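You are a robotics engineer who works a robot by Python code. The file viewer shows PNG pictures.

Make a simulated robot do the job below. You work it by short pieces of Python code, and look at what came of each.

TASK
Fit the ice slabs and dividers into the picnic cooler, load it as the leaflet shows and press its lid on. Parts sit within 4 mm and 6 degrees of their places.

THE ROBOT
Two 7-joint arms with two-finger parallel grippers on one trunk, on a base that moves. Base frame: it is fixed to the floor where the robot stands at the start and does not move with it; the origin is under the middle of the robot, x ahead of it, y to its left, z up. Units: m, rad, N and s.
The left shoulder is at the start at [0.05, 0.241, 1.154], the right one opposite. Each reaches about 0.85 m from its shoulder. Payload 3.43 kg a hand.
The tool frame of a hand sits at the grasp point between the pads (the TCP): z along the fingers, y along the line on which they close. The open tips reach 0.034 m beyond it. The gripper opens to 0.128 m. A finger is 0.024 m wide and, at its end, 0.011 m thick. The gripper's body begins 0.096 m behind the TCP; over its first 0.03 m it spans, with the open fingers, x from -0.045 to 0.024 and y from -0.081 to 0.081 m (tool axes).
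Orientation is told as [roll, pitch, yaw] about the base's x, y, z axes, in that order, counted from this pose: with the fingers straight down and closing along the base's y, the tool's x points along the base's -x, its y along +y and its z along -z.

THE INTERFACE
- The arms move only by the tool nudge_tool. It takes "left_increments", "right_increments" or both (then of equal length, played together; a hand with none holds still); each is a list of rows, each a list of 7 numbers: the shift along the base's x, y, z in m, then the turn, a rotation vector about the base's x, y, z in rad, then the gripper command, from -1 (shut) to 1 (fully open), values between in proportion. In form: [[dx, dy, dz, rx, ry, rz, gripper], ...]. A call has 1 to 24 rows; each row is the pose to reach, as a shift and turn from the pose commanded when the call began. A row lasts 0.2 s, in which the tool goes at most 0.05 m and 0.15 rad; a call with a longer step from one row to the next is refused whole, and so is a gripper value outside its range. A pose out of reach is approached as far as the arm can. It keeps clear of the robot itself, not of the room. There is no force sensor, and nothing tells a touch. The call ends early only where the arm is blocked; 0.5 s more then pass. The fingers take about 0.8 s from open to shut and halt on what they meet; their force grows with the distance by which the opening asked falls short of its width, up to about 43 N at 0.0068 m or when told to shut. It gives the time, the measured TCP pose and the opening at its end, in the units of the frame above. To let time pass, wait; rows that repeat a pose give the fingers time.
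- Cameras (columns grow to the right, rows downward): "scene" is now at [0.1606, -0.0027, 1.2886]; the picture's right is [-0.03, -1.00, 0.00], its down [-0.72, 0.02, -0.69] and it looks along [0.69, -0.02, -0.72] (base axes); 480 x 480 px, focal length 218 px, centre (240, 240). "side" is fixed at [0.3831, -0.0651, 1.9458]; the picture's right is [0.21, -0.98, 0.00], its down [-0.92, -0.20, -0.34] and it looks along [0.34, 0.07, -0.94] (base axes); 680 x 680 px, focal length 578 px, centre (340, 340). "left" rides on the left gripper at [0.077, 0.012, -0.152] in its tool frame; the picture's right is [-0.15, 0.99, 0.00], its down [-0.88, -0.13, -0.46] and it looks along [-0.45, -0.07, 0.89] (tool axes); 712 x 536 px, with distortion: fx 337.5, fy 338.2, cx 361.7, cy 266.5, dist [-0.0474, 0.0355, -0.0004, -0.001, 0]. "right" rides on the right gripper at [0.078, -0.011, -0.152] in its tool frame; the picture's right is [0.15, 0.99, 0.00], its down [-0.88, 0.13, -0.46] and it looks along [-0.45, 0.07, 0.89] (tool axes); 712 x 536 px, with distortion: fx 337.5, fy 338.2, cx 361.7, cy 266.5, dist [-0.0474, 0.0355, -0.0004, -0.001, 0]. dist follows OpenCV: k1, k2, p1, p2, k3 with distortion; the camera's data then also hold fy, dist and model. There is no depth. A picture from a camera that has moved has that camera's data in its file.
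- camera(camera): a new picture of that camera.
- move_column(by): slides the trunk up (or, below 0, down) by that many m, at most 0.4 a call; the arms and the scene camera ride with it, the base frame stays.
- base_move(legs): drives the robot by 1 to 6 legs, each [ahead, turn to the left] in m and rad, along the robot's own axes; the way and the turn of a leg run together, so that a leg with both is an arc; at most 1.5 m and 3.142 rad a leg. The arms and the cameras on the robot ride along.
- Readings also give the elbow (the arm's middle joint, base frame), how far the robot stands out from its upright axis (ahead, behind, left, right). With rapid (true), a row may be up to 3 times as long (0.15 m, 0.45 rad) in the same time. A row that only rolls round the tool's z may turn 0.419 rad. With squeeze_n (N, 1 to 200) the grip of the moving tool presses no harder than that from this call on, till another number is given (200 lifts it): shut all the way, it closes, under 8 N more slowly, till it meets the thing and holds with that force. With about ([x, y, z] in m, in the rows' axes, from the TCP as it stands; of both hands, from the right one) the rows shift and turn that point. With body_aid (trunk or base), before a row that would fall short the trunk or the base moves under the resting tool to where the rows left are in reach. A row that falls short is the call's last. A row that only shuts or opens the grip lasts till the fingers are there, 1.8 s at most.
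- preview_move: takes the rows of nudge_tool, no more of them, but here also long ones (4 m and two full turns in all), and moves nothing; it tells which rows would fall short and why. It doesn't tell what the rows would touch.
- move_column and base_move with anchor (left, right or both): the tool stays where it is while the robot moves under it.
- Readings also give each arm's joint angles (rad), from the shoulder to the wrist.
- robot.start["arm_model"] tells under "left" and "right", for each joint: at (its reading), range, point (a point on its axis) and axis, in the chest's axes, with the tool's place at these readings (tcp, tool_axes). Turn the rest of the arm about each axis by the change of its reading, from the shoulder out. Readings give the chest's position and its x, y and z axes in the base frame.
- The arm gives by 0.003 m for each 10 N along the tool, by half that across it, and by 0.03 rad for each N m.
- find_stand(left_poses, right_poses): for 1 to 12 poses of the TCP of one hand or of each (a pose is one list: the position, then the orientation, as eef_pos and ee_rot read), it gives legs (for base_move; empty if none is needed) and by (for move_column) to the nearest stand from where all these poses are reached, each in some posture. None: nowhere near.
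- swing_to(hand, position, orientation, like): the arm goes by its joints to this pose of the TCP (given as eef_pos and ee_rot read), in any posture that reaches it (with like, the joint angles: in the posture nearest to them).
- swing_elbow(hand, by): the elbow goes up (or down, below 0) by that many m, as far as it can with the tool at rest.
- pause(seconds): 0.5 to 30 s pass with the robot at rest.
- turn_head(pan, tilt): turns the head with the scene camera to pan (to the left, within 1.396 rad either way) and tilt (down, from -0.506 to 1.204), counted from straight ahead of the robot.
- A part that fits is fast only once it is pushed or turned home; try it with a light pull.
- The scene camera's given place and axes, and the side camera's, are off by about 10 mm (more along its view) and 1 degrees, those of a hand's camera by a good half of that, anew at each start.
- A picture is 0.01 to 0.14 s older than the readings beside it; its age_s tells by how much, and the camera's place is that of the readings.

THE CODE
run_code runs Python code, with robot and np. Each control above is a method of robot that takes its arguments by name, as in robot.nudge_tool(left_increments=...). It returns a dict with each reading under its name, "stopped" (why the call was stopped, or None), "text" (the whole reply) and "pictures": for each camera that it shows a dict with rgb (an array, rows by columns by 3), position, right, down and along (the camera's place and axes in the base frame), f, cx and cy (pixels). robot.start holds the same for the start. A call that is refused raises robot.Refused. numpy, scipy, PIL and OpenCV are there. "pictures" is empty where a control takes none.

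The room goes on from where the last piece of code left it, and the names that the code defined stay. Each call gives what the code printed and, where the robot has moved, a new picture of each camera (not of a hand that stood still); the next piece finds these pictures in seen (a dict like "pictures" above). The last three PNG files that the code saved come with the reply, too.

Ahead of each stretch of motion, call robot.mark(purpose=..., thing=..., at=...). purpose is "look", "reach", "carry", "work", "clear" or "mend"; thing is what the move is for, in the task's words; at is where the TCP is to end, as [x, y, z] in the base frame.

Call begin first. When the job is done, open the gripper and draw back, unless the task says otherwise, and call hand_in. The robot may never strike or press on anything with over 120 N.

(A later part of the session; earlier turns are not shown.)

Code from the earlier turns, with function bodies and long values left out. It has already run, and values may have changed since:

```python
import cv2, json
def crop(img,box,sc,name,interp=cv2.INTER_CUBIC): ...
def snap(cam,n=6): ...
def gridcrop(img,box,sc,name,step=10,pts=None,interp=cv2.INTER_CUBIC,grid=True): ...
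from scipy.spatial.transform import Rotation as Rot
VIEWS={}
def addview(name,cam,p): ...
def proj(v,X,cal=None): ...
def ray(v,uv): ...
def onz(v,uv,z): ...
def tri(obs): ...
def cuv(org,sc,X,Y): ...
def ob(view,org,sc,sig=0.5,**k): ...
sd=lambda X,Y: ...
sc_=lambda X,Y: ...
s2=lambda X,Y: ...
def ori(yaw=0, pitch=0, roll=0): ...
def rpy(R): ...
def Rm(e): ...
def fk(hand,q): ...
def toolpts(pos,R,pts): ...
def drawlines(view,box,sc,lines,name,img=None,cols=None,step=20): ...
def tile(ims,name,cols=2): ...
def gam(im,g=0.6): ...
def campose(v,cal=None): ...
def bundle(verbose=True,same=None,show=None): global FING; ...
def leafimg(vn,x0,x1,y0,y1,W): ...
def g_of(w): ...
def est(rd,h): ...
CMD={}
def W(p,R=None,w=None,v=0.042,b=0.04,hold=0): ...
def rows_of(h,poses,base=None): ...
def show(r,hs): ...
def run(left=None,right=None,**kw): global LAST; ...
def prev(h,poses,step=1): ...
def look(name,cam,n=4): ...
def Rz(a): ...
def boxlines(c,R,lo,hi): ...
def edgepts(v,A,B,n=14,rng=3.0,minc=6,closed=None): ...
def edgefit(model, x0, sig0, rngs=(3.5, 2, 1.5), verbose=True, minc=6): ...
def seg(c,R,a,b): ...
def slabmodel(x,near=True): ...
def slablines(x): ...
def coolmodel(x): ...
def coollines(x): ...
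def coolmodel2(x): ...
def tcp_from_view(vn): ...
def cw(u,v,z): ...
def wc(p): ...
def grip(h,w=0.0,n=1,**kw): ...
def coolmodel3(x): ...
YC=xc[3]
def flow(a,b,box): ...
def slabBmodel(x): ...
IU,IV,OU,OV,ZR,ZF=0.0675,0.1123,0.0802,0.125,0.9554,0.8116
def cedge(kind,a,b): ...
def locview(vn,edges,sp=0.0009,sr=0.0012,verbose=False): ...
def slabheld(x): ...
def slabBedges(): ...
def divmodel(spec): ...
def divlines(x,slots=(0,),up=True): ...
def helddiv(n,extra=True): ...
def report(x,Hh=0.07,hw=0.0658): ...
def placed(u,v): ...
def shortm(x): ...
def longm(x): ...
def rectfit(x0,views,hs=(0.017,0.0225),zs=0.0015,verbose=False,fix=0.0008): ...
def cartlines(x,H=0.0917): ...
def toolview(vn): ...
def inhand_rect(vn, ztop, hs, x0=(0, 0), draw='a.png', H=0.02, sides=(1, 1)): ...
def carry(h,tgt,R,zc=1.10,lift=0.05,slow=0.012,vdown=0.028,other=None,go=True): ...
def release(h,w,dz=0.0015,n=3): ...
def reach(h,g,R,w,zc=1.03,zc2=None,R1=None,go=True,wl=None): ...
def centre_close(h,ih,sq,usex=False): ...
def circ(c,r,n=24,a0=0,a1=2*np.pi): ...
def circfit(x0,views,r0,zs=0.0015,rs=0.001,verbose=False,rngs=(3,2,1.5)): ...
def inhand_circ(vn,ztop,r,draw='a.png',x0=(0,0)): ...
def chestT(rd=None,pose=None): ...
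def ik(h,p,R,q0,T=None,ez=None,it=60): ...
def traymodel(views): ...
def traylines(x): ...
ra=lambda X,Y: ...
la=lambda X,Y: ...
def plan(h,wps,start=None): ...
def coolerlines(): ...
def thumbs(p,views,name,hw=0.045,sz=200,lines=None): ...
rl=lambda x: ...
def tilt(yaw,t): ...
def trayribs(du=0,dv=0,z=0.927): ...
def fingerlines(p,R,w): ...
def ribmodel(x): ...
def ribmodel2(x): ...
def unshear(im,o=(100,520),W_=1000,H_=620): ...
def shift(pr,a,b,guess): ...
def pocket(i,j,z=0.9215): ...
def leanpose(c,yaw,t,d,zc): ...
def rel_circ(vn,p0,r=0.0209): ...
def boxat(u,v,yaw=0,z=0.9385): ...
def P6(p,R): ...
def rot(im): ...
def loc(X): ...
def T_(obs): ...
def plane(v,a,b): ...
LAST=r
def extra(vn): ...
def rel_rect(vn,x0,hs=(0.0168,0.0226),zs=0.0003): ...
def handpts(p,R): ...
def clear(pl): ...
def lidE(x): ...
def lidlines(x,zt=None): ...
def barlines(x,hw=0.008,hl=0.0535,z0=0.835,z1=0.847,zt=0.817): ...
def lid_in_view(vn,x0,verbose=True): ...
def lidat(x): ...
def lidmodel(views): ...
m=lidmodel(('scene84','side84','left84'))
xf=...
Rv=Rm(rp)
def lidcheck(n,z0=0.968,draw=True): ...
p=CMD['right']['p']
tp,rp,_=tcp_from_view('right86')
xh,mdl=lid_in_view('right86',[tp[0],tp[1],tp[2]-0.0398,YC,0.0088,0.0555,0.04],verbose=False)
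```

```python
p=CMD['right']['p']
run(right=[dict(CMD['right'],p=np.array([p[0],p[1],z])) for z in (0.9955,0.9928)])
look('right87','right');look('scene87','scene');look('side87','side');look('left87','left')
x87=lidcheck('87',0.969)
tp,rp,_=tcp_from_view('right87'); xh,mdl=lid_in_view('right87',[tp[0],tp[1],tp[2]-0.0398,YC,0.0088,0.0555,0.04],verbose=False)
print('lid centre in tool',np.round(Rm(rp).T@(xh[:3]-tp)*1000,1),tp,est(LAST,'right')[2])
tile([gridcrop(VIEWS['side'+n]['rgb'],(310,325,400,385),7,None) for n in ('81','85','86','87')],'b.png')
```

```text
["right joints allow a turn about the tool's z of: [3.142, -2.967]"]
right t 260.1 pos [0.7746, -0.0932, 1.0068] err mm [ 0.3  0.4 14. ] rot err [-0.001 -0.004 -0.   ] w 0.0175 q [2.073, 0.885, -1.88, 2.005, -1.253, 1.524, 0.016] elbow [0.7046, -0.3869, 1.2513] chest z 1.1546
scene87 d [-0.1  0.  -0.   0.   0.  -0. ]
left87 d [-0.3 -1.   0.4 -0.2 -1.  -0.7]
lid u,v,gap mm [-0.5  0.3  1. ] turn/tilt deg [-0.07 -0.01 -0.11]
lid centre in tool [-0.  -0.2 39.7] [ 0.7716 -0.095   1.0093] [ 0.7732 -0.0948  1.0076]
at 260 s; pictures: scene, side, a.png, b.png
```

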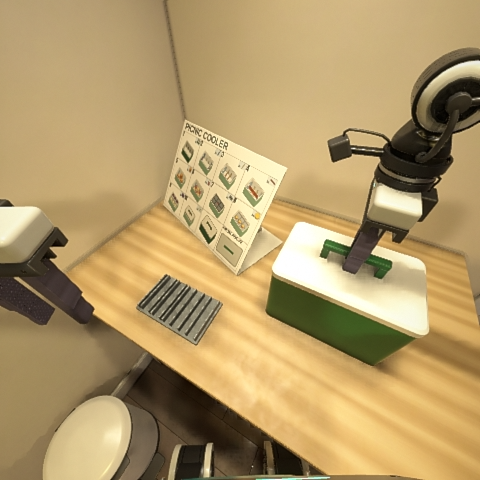

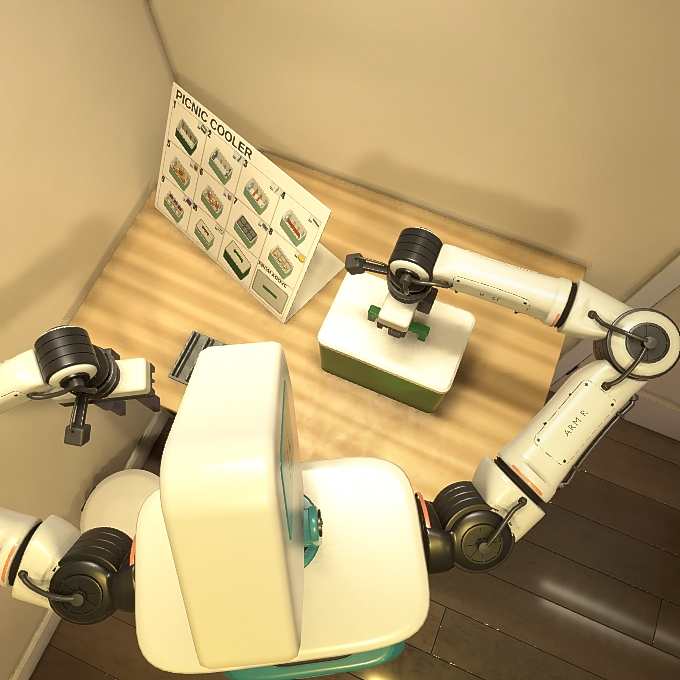

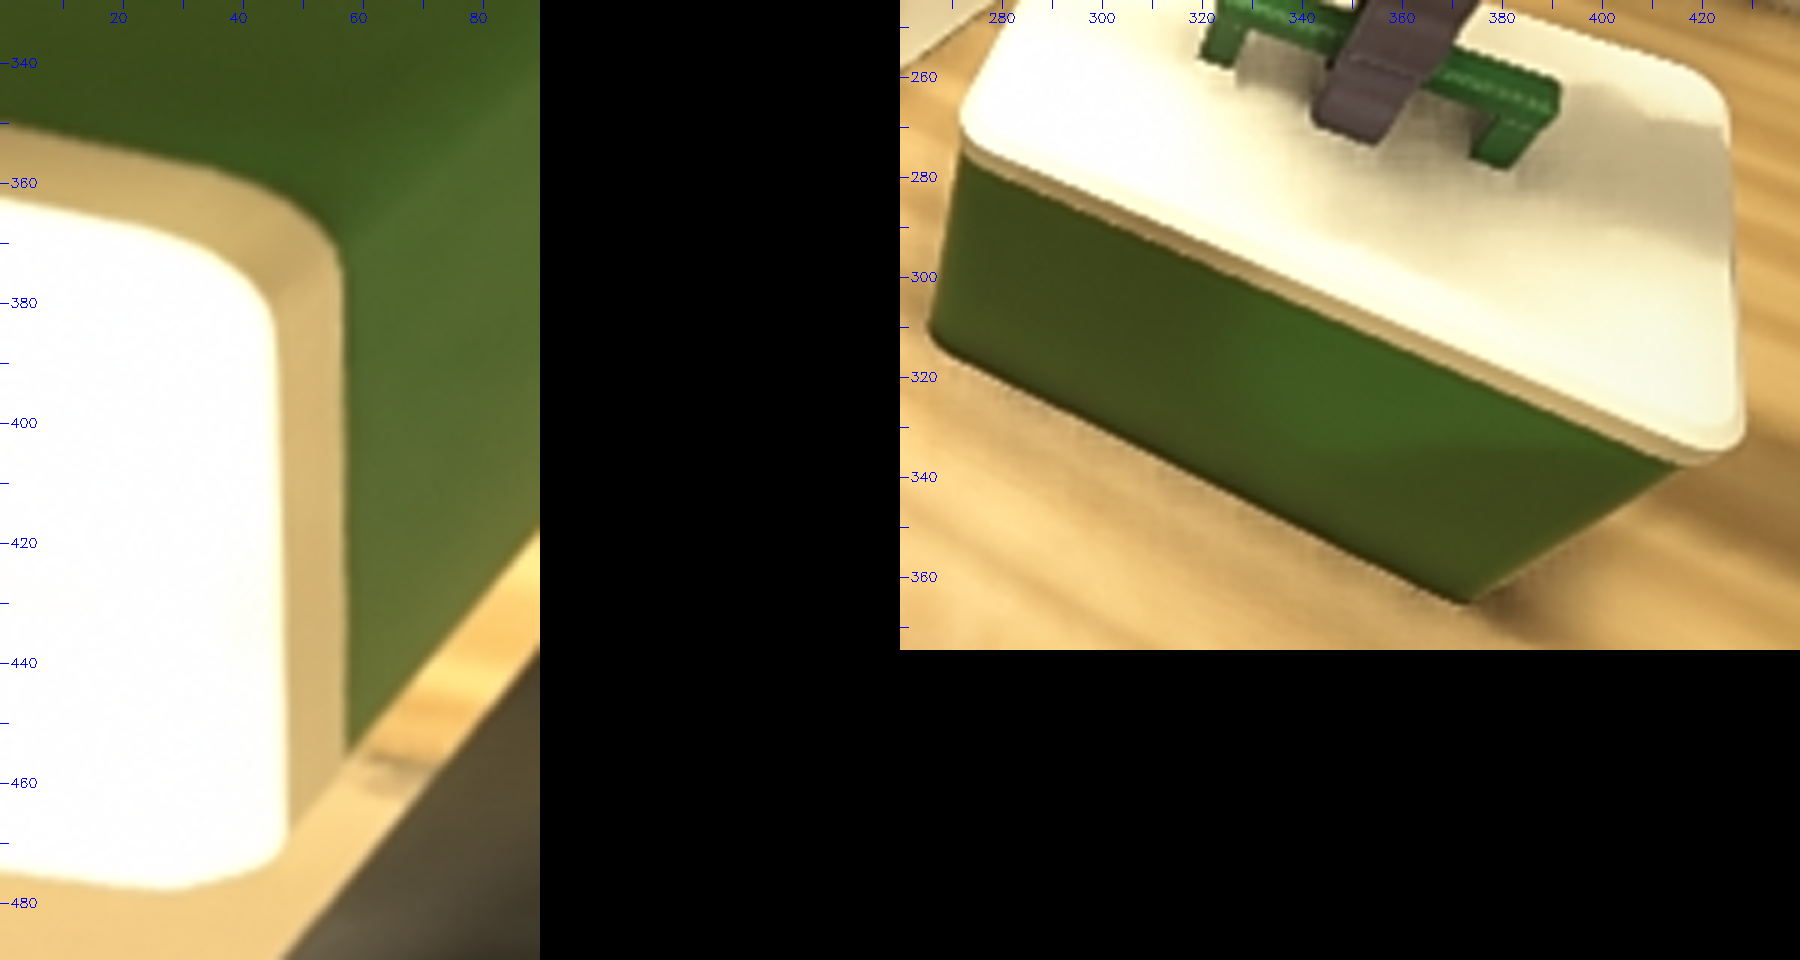

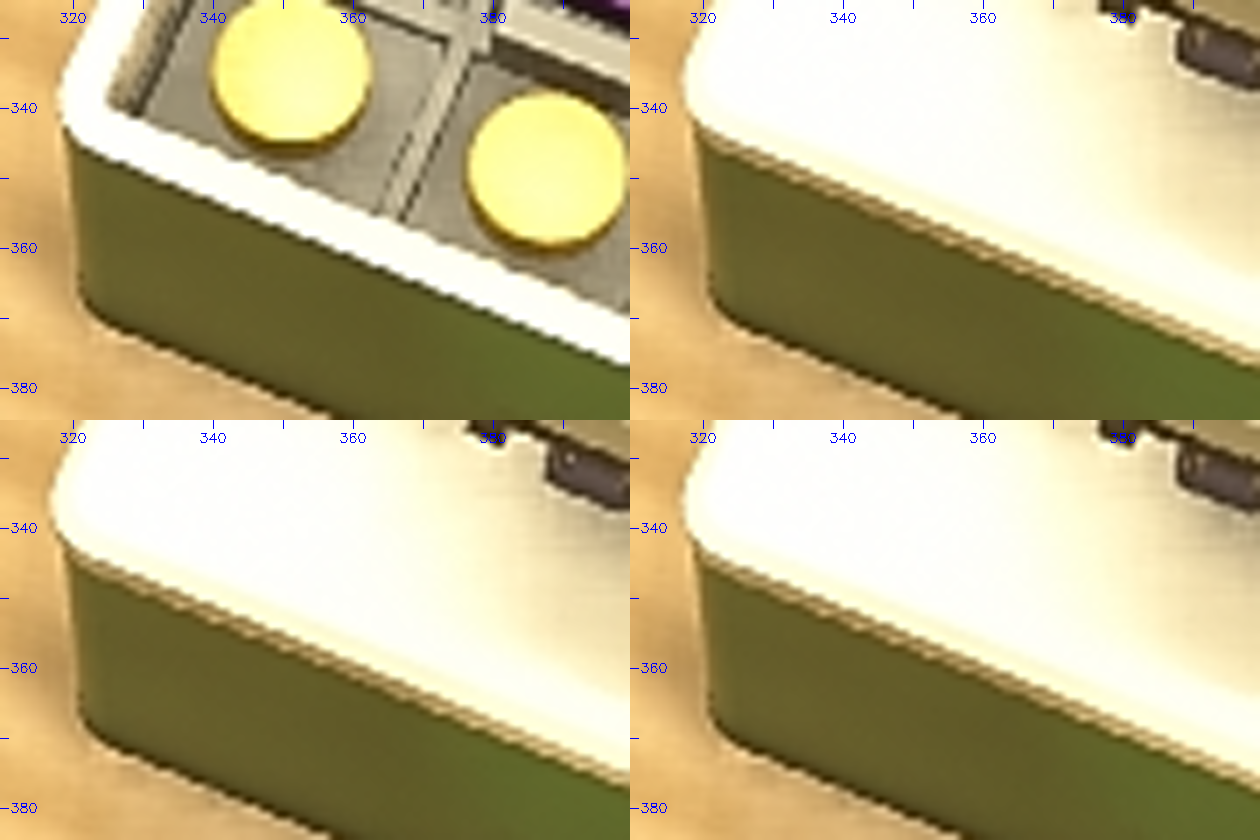

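```python
p=CMD['right']['p']
run(right=[dict(CMD['right'],p=np.array([p[0],p[1],z])) for z in (0.999,1.005,1.009,1.0115)])
look('right88','right');look('scene88','scene');look('side88','side');look('left88','left')
x88=lidcheck('88',0.969)
tp,rp,_=tcp_from_view('right88'); xh,mdl=lid_in_view('right88',[tp[0],tp[1],tp[2]-0.0398,YC,0.0088,0.0555,0.04],verbose=False)
print('lid centre in tool',np.round(Rm(rp).T@(xh[:3]-tp)*1000,1),tp,est(LAST,'right')[2])
def shift2(a,b,box):
    x0,y0,x1,y1=box
    A=cv2.cvtColor(VIEWS[a]['rgb'],cv2.COLOR_RGB2GRAY).astype(np.float32); B=cv2.cvtColor(VIEWS[b]['rgb'],cv2.COLOR_RGB2GRAY).astype(np.float32)
    M=np.array([[1,0,x0],[0,1,y0]],np.float32)
    _,M=cv2.findTransformECC(A[y0:y1,x0:x1],B,M,cv2.MOTION_TRANSLATION,(3,100,1e-6),None,3)
    return np.round(M[:,2]-[x0,y0],2)
for n in ('85','86','87','88'):
    print(n,'left: lid corner',shift2('left85','left'+n,(15,350,62,400)),'cooler foot',shift2('left85','left'+n,(120,260,160,310)),'| side: handle',shift2('side85','side'+n,(412,322,436,345)),'lid corner',shift2('side85','side'+n,(462,304,480,322)),'foot',shift2('side85','side'+n,(420,400,442,416)))
```

```text
["right joints allow a turn about the tool's z of: [3.142, -2.967]"]
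right t 261.1 pos [0.7746, -0.0932, 1.0068] err mm [ 0.3  0.4 -4.7] rot err [-0.001 -0.004 -0.   ] w 0.0175 q [2.077, 0.888, -1.874, 2.014, -1.251, 1.529, 0.023] elbow [0.704, -0.3865, 1.2494] chest z 1.1534
scene88 d [-0.1  0.  -0.   0.   0.  -0. ]
left88 d [-0.3 -0.5  0.2  0.4 -0.8 -0.4]
lid u,v,gap mm [-0.6  0.3  1.1] turn/tilt deg [-0.    0.04 -0.09]
lid centre in tool [-0.  -0.2 39.7] [ 0.7717 -0.095   1.0093] [ 0.7735 -0.0947  1.0073]
85 left: lid corner [-0. -0.] cooler foot [-0.01 -0.01] | side: handle [0.01 0.02] lid corner [-0.02 -0.01] foot [ 0.   -0.02]
86 left: lid corner [1.44 0.36] cooler foot [0.41 0.4 ] | side: handle [-0.16  0.13] lid corner [-0.26 -0.04] foot [ 0.01 -0.05]
87 left: lid corner [ 2.51 -0.4 ] cooler foot [0.55 0.55] | side: handle [-0.07  0.45] lid corner [-0.26  0.19] foot [ 0.05 -0.05]
88 left: lid corner [ 0.75 -1.44] cooler foot [-0.01 -0.24] | side: handle [-0.05  0.43] lid corner [-0.31  0.21] foot [ 0.01 -0.04]
at 261 s; pictures: scene, side, a.png
```

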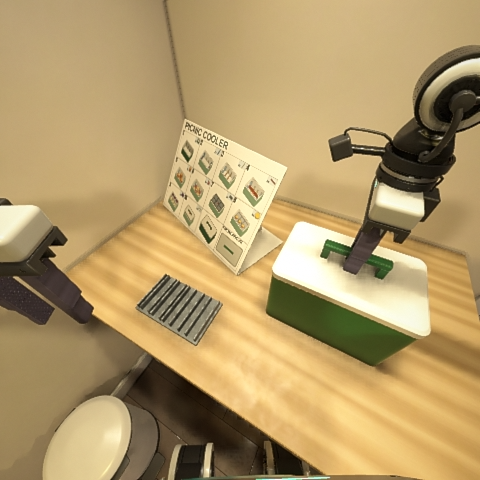

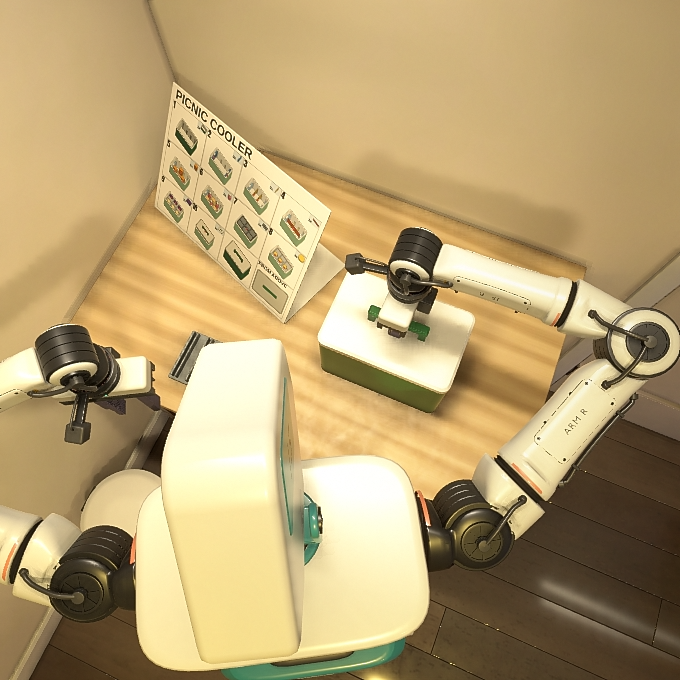

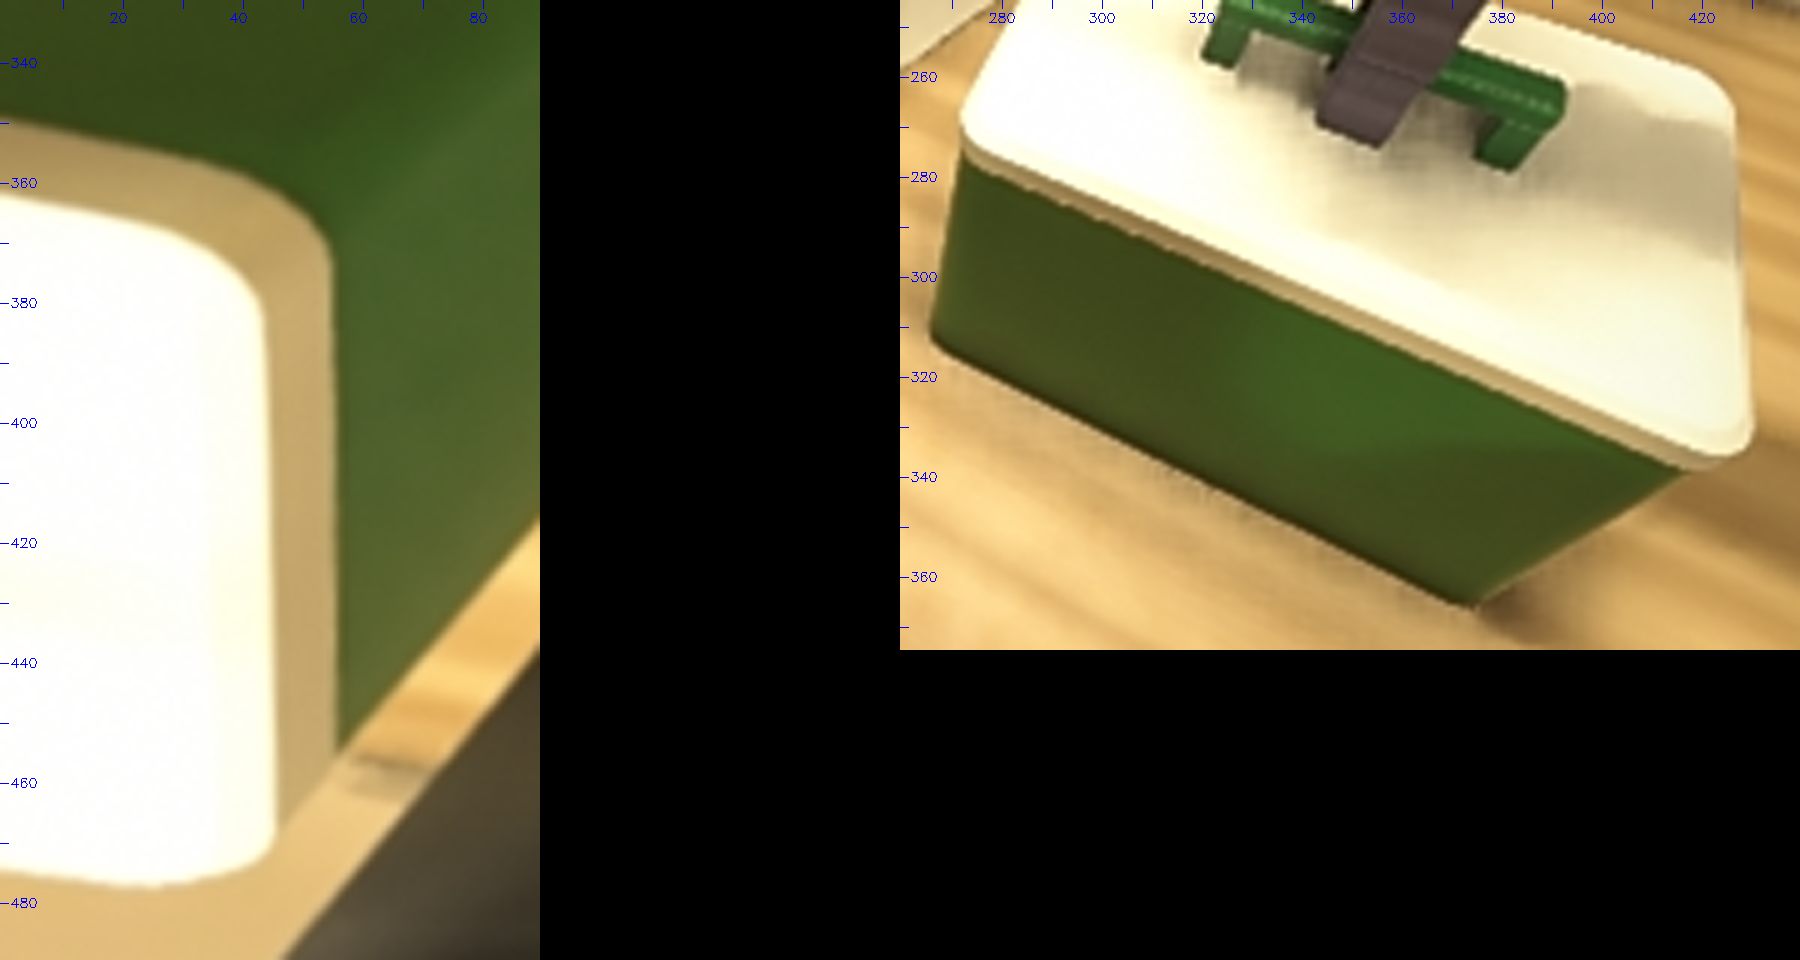

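```python
end=[0.80,-0.32,1.09]
robot.mark(purpose='clear',thing='lid',at=end)
p=CMD['right']['p']; q=dict(CMD['right'],p=np.array([p[0],p[1],1.009]),w=0.055)
rest=plan('right',[W([p[0],p[1],1.085],v=0.025,b=0.02),W(end,v=0.04)],start=q)
pl=[q]*3+rest
prev('right',pl); print(np.round([list(wc(k['p']))+[k['w']] for k in pl],3))
run(right=pl)
look('right89','right');look('scene89','scene');look('side89','side');look('left89','left')
x89=lidcheck('89',0.968)
print('side: lid corner',shift2('side88','side89',(462,304,480,322)),'foot',shift2('side88','side89',(420,400,442,416)),'foot vs start',shift2('side0','side89',(420,400,442,416)))
print('rack',shift2('side55','side89',(180,335,198,380)),'leaflet',shift2('side0','side89',(170,90,320,260)))
```

```text
13 rows: every row is in reach
[[ 0.001  0.     1.009  0.055]
 [ 0.001  0.     1.009  0.055]
 [ 0.001  0.     1.009  0.055]
 [ 0.001  0.     1.022  0.055]
 [ 0.001  0.     1.046  0.055]
 [ 0.001  0.     1.069  0.055]
 [ 0.008 -0.021  1.085  0.055]
 [ 0.019 -0.057  1.086  0.055]
 [ 0.03  -0.093  1.087  0.055]
 [ 0.041 -0.129  1.088  0.055]
 [ 0.052 -0.165  1.089  0.055]
 [ 0.064 -0.201  1.09   0.055]
 [ 0.069 -0.217  1.09   0.055]]
["right joints allow a turn about the tool's z of: [3.491, -2.443]"]
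right t 264.1 pos [0.8001, -0.3213, 1.0905] err mm [ 0.1 -1.3  0.5] rot err [ 0.002 -0.002 -0.001] w 0.0555 q [2.285, 1.431, -1.778, 1.861, -1.321, 2.012, -0.571] elbow [0.6001, -0.5051, 1.1884] chest z 1.1537
scene89 d [-0.1  0.  -0.   0.   0.  -0. ]
left89 d [-0.3 -0.6  0.2  0.3 -0.8 -0.5]
lid u,v,gap mm [-0.4  0.2  1. ] turn/tilt deg [-0.02  0.03 -0.11]
side: lid corner [-0.16  0.04] foot [ 0.15 -0.03] foot vs start [-0.3  -0.15]
rack [-7.96  4.19] leaflet [ 0.03 -0.  ]
at 264 s; pictures: scene, right, side, a.png
```

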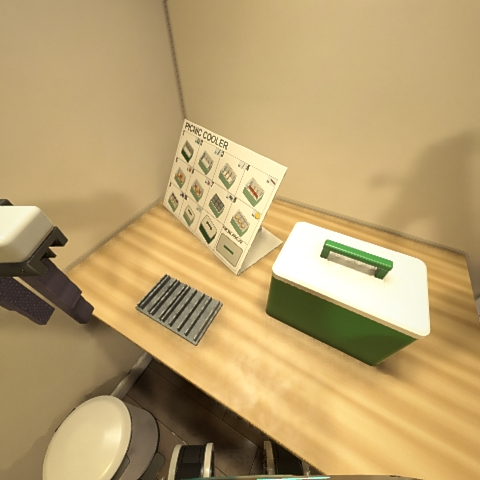

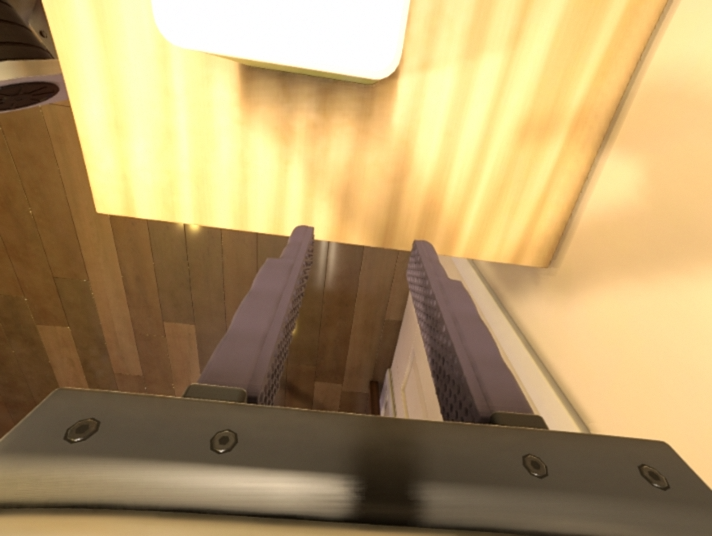

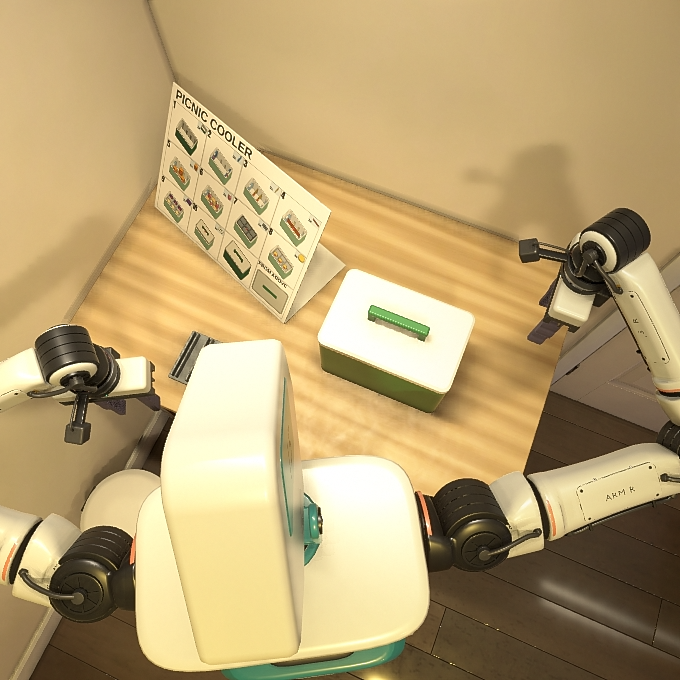

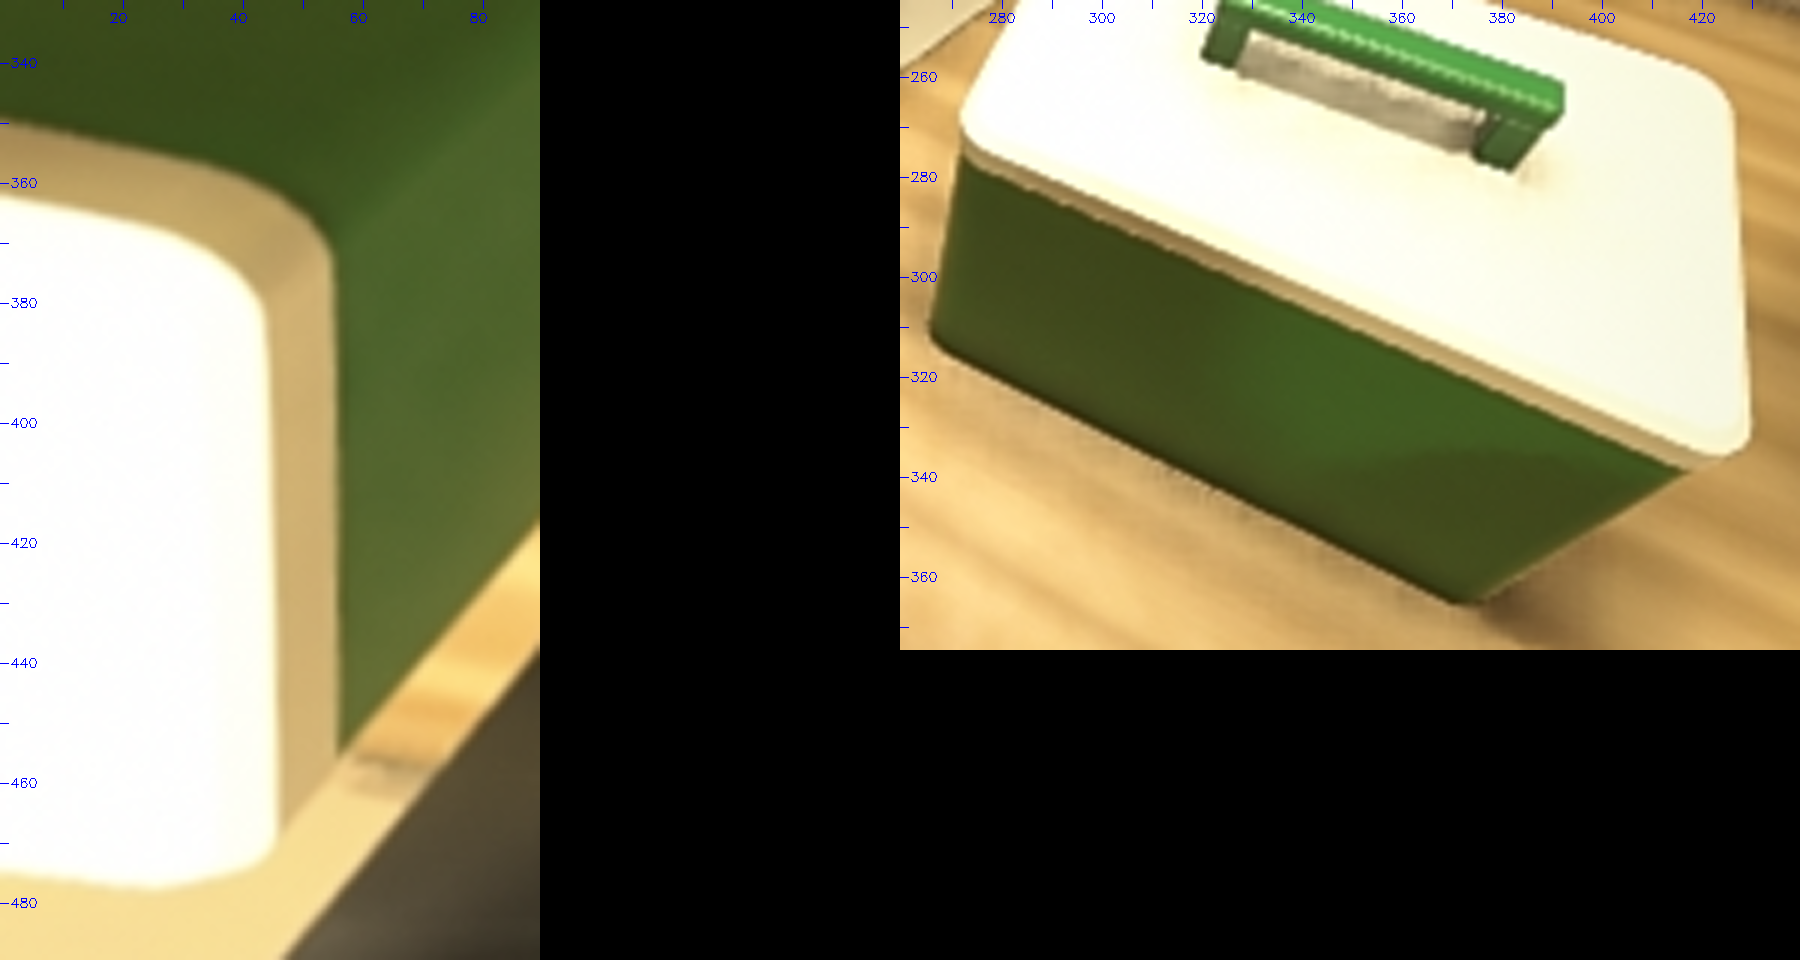

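```python
print('rack',shift2('side46','side89',(168,345,192,382)))
tile([gridcrop(VIEWS[k]['rgb'],(150,310,290,420),3.3,None,step=20) for k in ('side0','side46','side89')],'a.png',cols=3)
```

```text
rack [-0.65  0.45]
at 264 s; pictures: a.png
```

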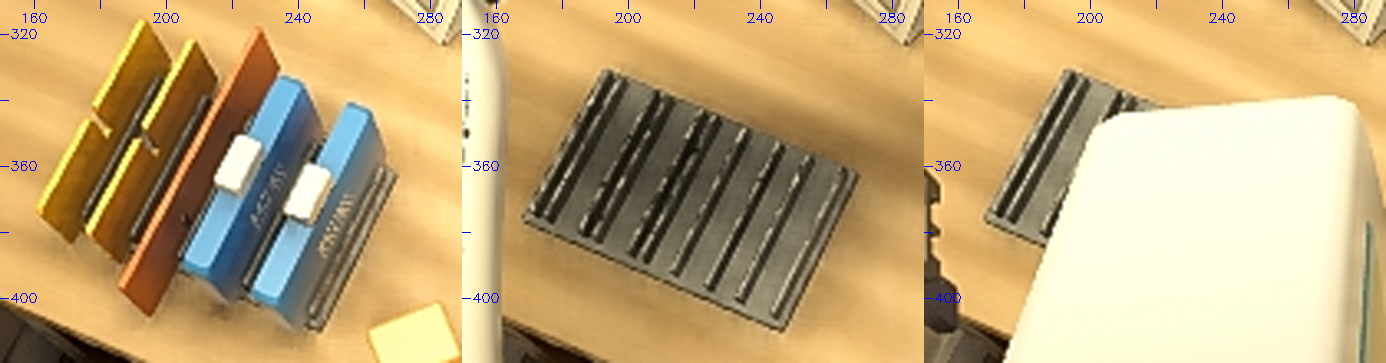

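Request:
hand_in()

```text
Handed in.
```

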